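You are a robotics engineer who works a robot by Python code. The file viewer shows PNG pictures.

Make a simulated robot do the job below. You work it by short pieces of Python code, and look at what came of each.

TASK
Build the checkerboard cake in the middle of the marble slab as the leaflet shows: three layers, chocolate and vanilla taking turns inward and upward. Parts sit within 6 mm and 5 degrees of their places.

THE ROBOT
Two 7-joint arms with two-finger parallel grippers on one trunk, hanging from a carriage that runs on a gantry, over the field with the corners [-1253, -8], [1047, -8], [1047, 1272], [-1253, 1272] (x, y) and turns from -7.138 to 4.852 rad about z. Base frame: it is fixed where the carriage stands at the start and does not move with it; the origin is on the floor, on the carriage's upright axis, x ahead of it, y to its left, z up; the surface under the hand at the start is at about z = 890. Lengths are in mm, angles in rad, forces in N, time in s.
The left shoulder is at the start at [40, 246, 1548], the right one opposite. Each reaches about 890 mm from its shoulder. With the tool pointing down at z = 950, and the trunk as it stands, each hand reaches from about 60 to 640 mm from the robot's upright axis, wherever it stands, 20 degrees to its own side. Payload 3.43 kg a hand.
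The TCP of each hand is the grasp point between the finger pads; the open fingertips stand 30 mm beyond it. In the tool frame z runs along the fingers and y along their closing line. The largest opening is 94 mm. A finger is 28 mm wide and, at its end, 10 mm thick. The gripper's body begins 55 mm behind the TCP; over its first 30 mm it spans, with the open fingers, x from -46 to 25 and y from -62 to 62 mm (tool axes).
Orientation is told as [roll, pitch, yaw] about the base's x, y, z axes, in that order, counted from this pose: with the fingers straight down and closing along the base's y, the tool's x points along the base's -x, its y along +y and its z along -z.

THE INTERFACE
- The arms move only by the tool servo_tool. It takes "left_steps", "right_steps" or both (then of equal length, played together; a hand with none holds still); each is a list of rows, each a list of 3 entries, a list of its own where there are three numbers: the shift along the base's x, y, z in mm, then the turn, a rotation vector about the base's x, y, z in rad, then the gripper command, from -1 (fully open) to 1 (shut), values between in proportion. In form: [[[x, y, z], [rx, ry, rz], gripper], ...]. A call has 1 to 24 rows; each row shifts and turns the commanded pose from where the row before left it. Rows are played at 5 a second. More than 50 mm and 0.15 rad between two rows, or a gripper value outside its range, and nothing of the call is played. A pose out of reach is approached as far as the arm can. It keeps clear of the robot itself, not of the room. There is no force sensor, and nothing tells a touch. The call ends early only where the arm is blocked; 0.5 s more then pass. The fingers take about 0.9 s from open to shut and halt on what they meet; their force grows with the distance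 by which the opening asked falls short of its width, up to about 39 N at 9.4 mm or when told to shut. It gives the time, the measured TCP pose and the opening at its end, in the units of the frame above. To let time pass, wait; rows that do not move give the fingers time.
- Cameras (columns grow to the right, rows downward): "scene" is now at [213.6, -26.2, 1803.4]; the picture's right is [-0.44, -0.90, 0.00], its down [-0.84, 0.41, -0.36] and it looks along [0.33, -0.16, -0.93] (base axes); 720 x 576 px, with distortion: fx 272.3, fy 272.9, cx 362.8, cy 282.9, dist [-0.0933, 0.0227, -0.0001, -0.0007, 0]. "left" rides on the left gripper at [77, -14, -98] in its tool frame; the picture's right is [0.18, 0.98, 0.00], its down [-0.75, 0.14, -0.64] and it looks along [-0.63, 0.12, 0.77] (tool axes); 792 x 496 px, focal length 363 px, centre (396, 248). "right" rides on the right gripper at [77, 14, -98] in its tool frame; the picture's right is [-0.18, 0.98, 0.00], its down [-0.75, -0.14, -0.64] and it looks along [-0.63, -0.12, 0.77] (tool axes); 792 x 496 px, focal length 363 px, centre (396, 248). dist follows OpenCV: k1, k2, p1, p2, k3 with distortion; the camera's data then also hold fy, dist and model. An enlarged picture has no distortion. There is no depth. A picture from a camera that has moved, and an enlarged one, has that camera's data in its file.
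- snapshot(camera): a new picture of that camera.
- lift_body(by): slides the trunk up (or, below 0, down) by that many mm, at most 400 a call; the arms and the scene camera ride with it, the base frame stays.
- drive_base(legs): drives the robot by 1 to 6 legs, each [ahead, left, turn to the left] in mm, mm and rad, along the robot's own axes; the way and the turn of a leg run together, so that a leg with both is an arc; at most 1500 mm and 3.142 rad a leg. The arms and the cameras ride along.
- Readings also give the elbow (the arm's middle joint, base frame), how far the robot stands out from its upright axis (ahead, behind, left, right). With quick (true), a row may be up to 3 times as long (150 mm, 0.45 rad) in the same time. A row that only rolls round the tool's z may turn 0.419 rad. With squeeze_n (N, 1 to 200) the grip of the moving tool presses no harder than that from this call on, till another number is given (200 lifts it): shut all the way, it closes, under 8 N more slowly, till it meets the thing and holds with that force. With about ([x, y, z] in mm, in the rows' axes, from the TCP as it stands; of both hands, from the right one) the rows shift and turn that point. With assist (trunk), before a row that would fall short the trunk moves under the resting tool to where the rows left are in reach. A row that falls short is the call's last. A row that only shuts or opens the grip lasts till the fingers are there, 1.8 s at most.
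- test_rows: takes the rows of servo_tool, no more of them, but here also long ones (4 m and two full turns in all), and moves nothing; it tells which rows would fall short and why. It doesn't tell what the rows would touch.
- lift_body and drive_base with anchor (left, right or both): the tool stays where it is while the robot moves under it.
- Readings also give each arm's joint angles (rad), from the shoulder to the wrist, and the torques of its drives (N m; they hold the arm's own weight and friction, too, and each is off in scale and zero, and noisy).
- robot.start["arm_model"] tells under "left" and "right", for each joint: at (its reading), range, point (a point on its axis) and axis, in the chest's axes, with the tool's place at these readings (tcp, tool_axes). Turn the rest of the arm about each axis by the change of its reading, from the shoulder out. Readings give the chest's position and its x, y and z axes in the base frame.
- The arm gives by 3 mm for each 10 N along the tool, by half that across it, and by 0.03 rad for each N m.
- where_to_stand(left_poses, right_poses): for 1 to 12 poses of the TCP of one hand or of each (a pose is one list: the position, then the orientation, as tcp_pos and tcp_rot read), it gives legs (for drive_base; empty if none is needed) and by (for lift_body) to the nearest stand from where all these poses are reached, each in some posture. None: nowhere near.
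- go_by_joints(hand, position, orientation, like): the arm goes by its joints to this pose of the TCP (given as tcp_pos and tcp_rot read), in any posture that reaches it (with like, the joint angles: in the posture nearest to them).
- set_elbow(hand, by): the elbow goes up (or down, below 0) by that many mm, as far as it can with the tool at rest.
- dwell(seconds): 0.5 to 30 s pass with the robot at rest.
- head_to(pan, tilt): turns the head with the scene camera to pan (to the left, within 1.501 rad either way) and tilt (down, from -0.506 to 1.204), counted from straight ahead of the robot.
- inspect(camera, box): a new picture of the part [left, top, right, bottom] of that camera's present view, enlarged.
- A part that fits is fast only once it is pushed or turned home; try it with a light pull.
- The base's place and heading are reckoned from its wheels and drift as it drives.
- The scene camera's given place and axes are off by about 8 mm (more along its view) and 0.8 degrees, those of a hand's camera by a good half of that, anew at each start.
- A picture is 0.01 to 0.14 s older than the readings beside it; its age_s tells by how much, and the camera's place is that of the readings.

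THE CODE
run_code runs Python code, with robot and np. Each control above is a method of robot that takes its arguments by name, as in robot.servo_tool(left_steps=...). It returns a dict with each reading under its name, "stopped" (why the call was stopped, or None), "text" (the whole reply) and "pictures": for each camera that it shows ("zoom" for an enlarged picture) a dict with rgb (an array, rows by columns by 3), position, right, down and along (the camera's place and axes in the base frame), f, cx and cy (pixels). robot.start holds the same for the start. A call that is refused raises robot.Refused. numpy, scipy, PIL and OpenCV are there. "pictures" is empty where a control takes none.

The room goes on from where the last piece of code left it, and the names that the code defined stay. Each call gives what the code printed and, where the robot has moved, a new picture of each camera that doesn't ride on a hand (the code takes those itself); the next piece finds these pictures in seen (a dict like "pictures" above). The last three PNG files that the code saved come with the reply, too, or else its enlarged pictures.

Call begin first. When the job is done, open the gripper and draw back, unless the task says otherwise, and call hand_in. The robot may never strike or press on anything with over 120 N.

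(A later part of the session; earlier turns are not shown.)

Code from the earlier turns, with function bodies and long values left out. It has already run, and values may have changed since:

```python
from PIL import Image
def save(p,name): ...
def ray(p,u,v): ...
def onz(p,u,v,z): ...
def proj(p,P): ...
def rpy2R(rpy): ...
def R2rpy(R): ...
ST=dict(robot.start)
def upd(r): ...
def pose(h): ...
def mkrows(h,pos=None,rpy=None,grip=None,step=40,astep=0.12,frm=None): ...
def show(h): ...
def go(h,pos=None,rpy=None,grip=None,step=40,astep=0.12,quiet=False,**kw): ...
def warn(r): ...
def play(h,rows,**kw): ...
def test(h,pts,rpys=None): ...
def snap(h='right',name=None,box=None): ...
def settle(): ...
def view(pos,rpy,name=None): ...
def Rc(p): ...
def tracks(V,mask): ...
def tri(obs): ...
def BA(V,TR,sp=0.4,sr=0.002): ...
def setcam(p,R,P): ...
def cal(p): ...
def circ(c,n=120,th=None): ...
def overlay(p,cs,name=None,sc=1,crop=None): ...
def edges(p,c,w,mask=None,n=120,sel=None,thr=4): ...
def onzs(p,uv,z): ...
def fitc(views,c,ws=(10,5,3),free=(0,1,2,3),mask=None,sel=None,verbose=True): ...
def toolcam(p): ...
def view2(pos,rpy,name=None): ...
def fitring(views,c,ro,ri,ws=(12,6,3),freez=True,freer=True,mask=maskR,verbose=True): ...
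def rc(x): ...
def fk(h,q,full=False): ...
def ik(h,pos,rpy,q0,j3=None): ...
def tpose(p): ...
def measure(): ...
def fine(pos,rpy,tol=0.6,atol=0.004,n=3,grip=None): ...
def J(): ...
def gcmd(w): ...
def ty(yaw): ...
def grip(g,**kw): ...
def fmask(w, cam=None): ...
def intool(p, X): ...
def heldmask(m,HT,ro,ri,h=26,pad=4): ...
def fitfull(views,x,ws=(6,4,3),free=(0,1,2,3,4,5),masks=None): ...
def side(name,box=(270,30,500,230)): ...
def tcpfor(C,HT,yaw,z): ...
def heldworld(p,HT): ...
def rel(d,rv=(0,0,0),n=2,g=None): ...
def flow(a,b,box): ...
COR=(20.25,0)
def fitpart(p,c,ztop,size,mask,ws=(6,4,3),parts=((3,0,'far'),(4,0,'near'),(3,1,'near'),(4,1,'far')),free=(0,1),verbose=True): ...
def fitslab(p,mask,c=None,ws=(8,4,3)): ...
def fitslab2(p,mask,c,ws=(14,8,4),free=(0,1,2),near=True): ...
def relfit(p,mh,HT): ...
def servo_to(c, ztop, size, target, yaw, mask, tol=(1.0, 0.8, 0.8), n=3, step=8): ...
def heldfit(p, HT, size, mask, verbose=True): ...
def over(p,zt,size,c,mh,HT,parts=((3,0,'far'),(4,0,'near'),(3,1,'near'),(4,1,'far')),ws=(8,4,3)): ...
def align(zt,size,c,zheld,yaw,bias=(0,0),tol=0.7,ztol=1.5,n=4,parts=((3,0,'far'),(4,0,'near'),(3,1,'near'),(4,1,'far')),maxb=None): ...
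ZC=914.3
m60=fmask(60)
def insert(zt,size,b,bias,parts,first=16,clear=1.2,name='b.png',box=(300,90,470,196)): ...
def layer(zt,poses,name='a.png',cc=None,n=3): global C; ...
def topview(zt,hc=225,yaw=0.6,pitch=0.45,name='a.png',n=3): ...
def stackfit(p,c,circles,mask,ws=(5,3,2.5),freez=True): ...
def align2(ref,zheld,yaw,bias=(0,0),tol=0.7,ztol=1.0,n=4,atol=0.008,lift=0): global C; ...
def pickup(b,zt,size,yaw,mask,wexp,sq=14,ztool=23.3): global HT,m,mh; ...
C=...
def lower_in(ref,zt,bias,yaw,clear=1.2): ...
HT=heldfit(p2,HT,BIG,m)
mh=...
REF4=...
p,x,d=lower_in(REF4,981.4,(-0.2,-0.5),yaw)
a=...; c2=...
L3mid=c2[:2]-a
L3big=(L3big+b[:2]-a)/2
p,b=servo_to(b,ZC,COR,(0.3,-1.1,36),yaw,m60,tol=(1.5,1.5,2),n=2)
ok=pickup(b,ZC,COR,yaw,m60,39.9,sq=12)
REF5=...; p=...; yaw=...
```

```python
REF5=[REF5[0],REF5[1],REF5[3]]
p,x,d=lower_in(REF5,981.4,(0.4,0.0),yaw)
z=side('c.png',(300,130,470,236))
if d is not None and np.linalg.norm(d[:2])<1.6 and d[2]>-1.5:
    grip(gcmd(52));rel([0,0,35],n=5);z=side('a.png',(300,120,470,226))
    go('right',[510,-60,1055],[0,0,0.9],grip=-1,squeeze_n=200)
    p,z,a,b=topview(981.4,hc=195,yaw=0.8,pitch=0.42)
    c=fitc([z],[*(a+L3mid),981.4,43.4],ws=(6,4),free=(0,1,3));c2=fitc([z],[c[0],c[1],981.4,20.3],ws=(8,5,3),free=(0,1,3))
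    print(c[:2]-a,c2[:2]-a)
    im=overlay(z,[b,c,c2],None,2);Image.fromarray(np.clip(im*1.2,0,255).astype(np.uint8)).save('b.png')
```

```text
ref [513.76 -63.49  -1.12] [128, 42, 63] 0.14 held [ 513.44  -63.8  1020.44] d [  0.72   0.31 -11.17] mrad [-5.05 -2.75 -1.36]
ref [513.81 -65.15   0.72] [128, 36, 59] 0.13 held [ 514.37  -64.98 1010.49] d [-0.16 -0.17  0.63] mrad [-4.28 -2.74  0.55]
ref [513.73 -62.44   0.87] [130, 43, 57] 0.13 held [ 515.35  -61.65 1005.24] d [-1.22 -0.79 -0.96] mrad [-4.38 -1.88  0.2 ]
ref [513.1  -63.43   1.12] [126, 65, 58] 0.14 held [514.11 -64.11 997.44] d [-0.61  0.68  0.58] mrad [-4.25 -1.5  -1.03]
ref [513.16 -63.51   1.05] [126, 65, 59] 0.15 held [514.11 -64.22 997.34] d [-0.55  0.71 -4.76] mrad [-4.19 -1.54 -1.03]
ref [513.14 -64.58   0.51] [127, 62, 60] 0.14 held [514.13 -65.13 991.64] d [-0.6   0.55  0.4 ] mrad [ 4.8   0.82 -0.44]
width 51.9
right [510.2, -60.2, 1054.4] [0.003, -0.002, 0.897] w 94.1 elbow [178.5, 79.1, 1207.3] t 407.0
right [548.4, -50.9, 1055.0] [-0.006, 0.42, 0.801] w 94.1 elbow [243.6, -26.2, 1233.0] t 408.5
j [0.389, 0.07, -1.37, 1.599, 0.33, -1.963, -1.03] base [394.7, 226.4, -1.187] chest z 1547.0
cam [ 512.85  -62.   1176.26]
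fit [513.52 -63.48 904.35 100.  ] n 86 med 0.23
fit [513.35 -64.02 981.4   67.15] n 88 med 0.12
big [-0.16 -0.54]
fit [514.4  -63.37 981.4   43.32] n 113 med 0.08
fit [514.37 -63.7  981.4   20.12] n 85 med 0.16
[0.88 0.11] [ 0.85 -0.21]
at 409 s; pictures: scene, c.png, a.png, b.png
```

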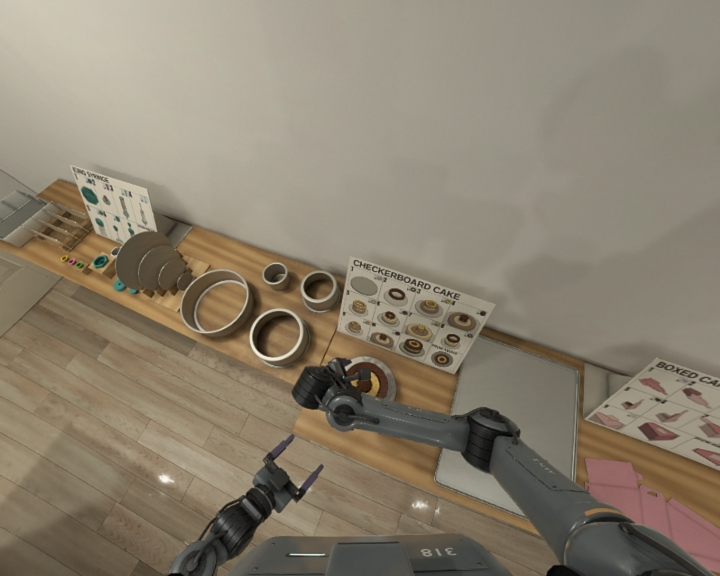

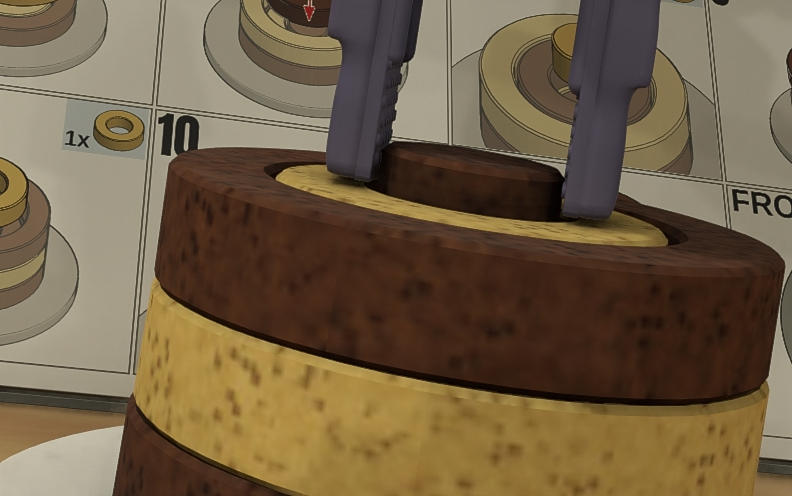

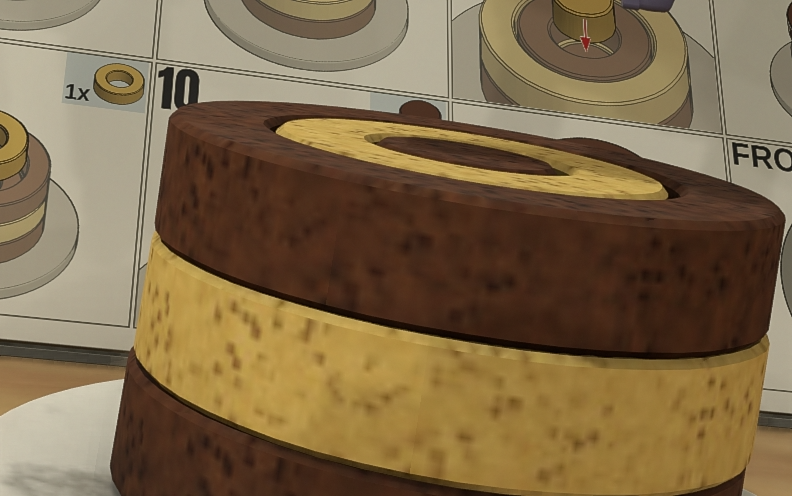

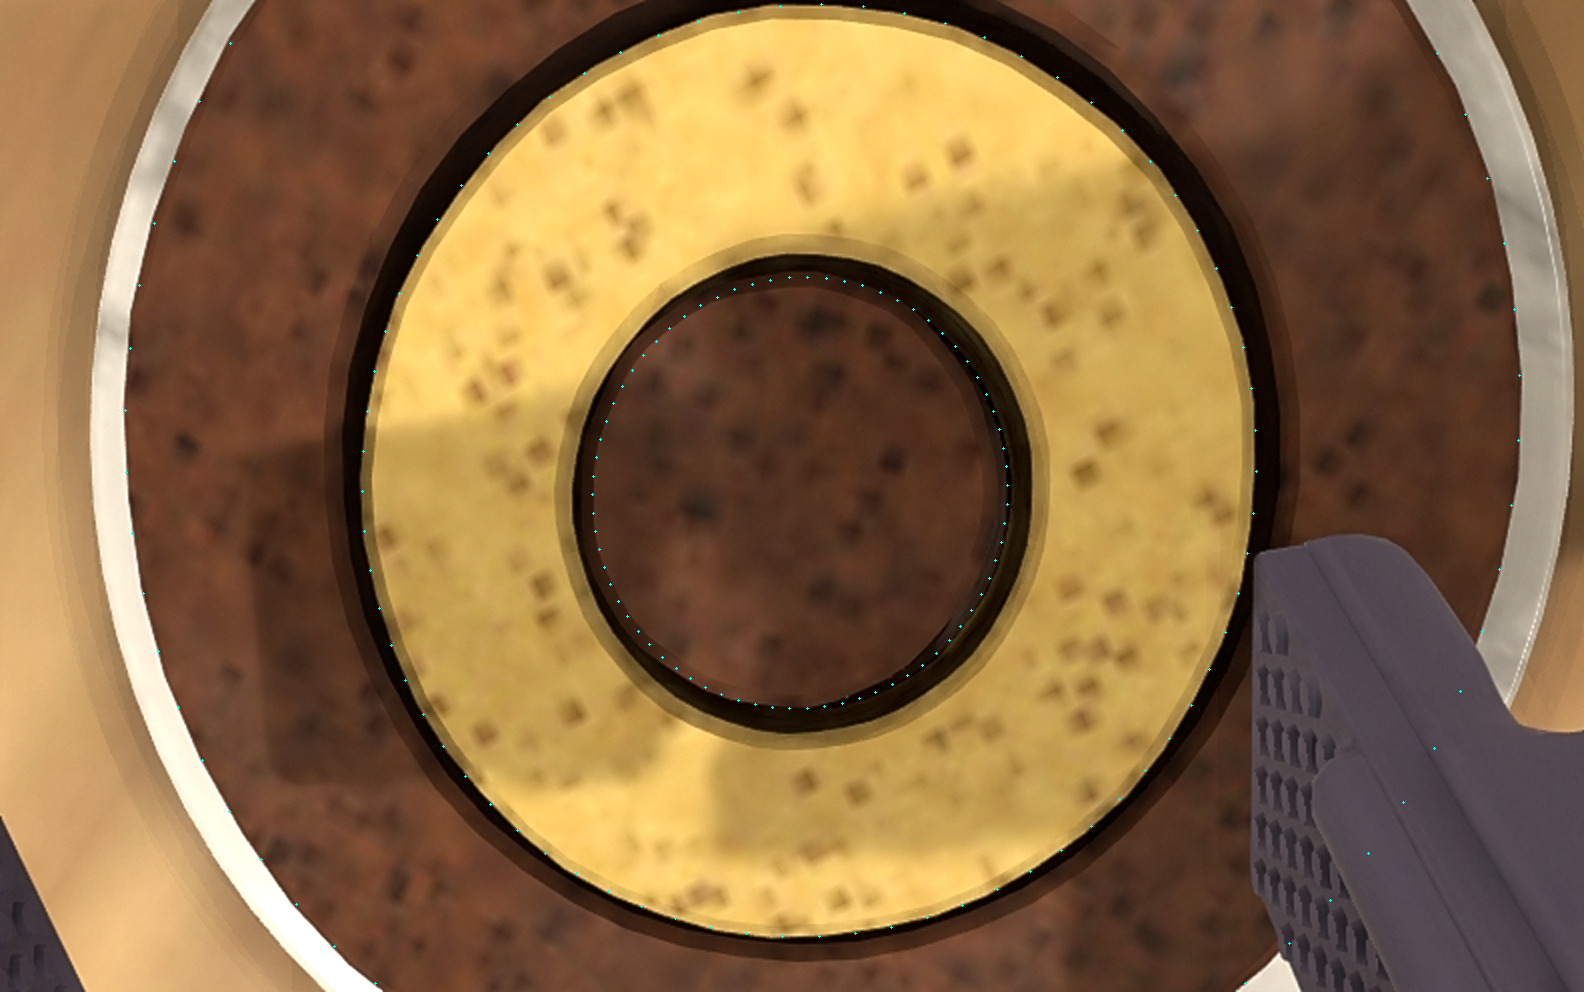

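```python
go('right',[450,-55,1065],[0,0,0.7],step=30,astep=0.1)
go('right',[230,-70,1070],[0,0,0.1],grip=-1)
z0=snap('left',box=(270,75,500,219))
upd(robot.dwell(seconds=3))
z=side('a.png',(270,75,500,219));print('drift px',flow(z0,z,(220,60,660,420)))
S=robot.snapshot(camera='scene')['pictures']['scene'];u,v=proj(S,[450,-130,930])[0]
snap('scene','b.png',box=[u-130,v-104,u+130,v+104]);show('right');show('left')
```

```text
right [451.6, -54.0, 1063.5] [0.007, -0.006, 0.693] w 94.1 elbow [125.2, 84.2, 1215.0] t 410.4
right [232.3, -72.8, 1072.3] [-0.006, 0.007, 0.106] w 94.1 elbow [34.9, 202.0, 1261.8] t 412.0
drift px [-0.39 -0.18]
right [232.2, -72.9, 1072.6] [-0.002, 0.01, 0.109] w 94.1 elbow [31.6, 201.1, 1263.6] t 415.0
left [600.3, 173.4, 1024.8] [-0.005, -0.908, -1.905] w 94.1 elbow [647.0, 578.8, 1384.3] t 415.0
at 415 s; pictures: scene, a.png, b.png
```

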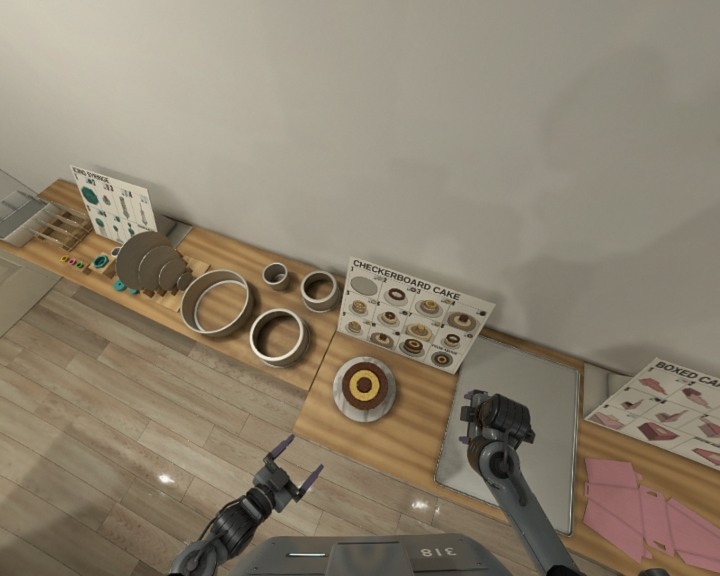

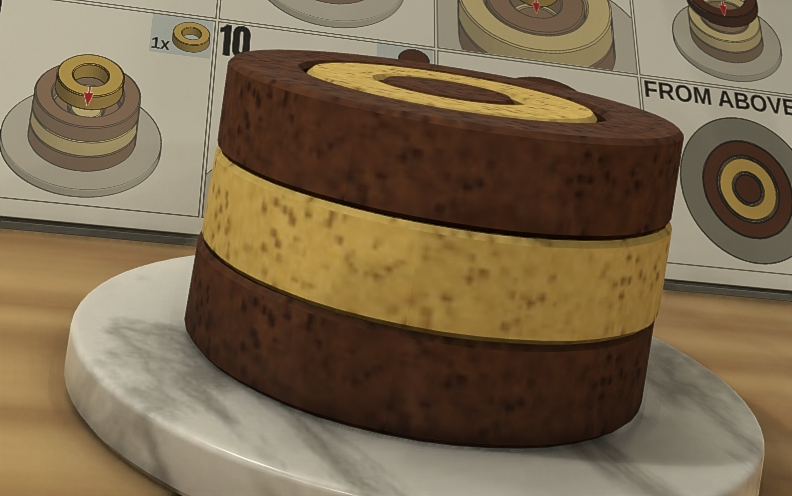

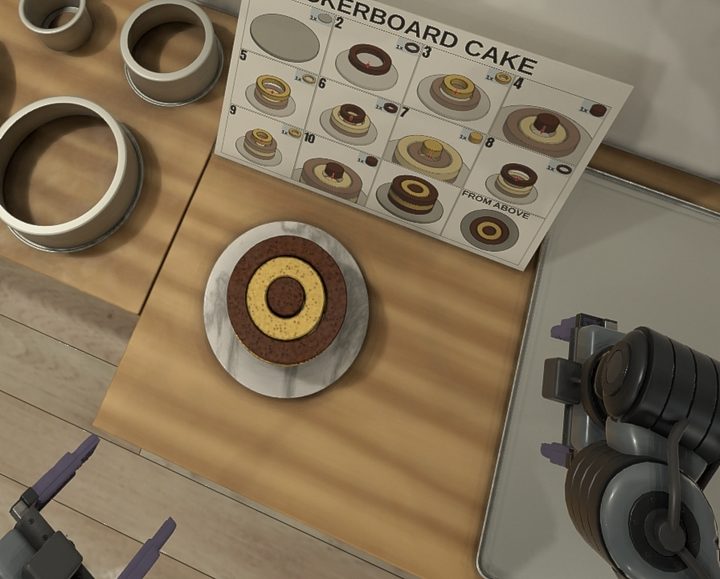

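Request:
hand_in()

```text
Handed in.
```

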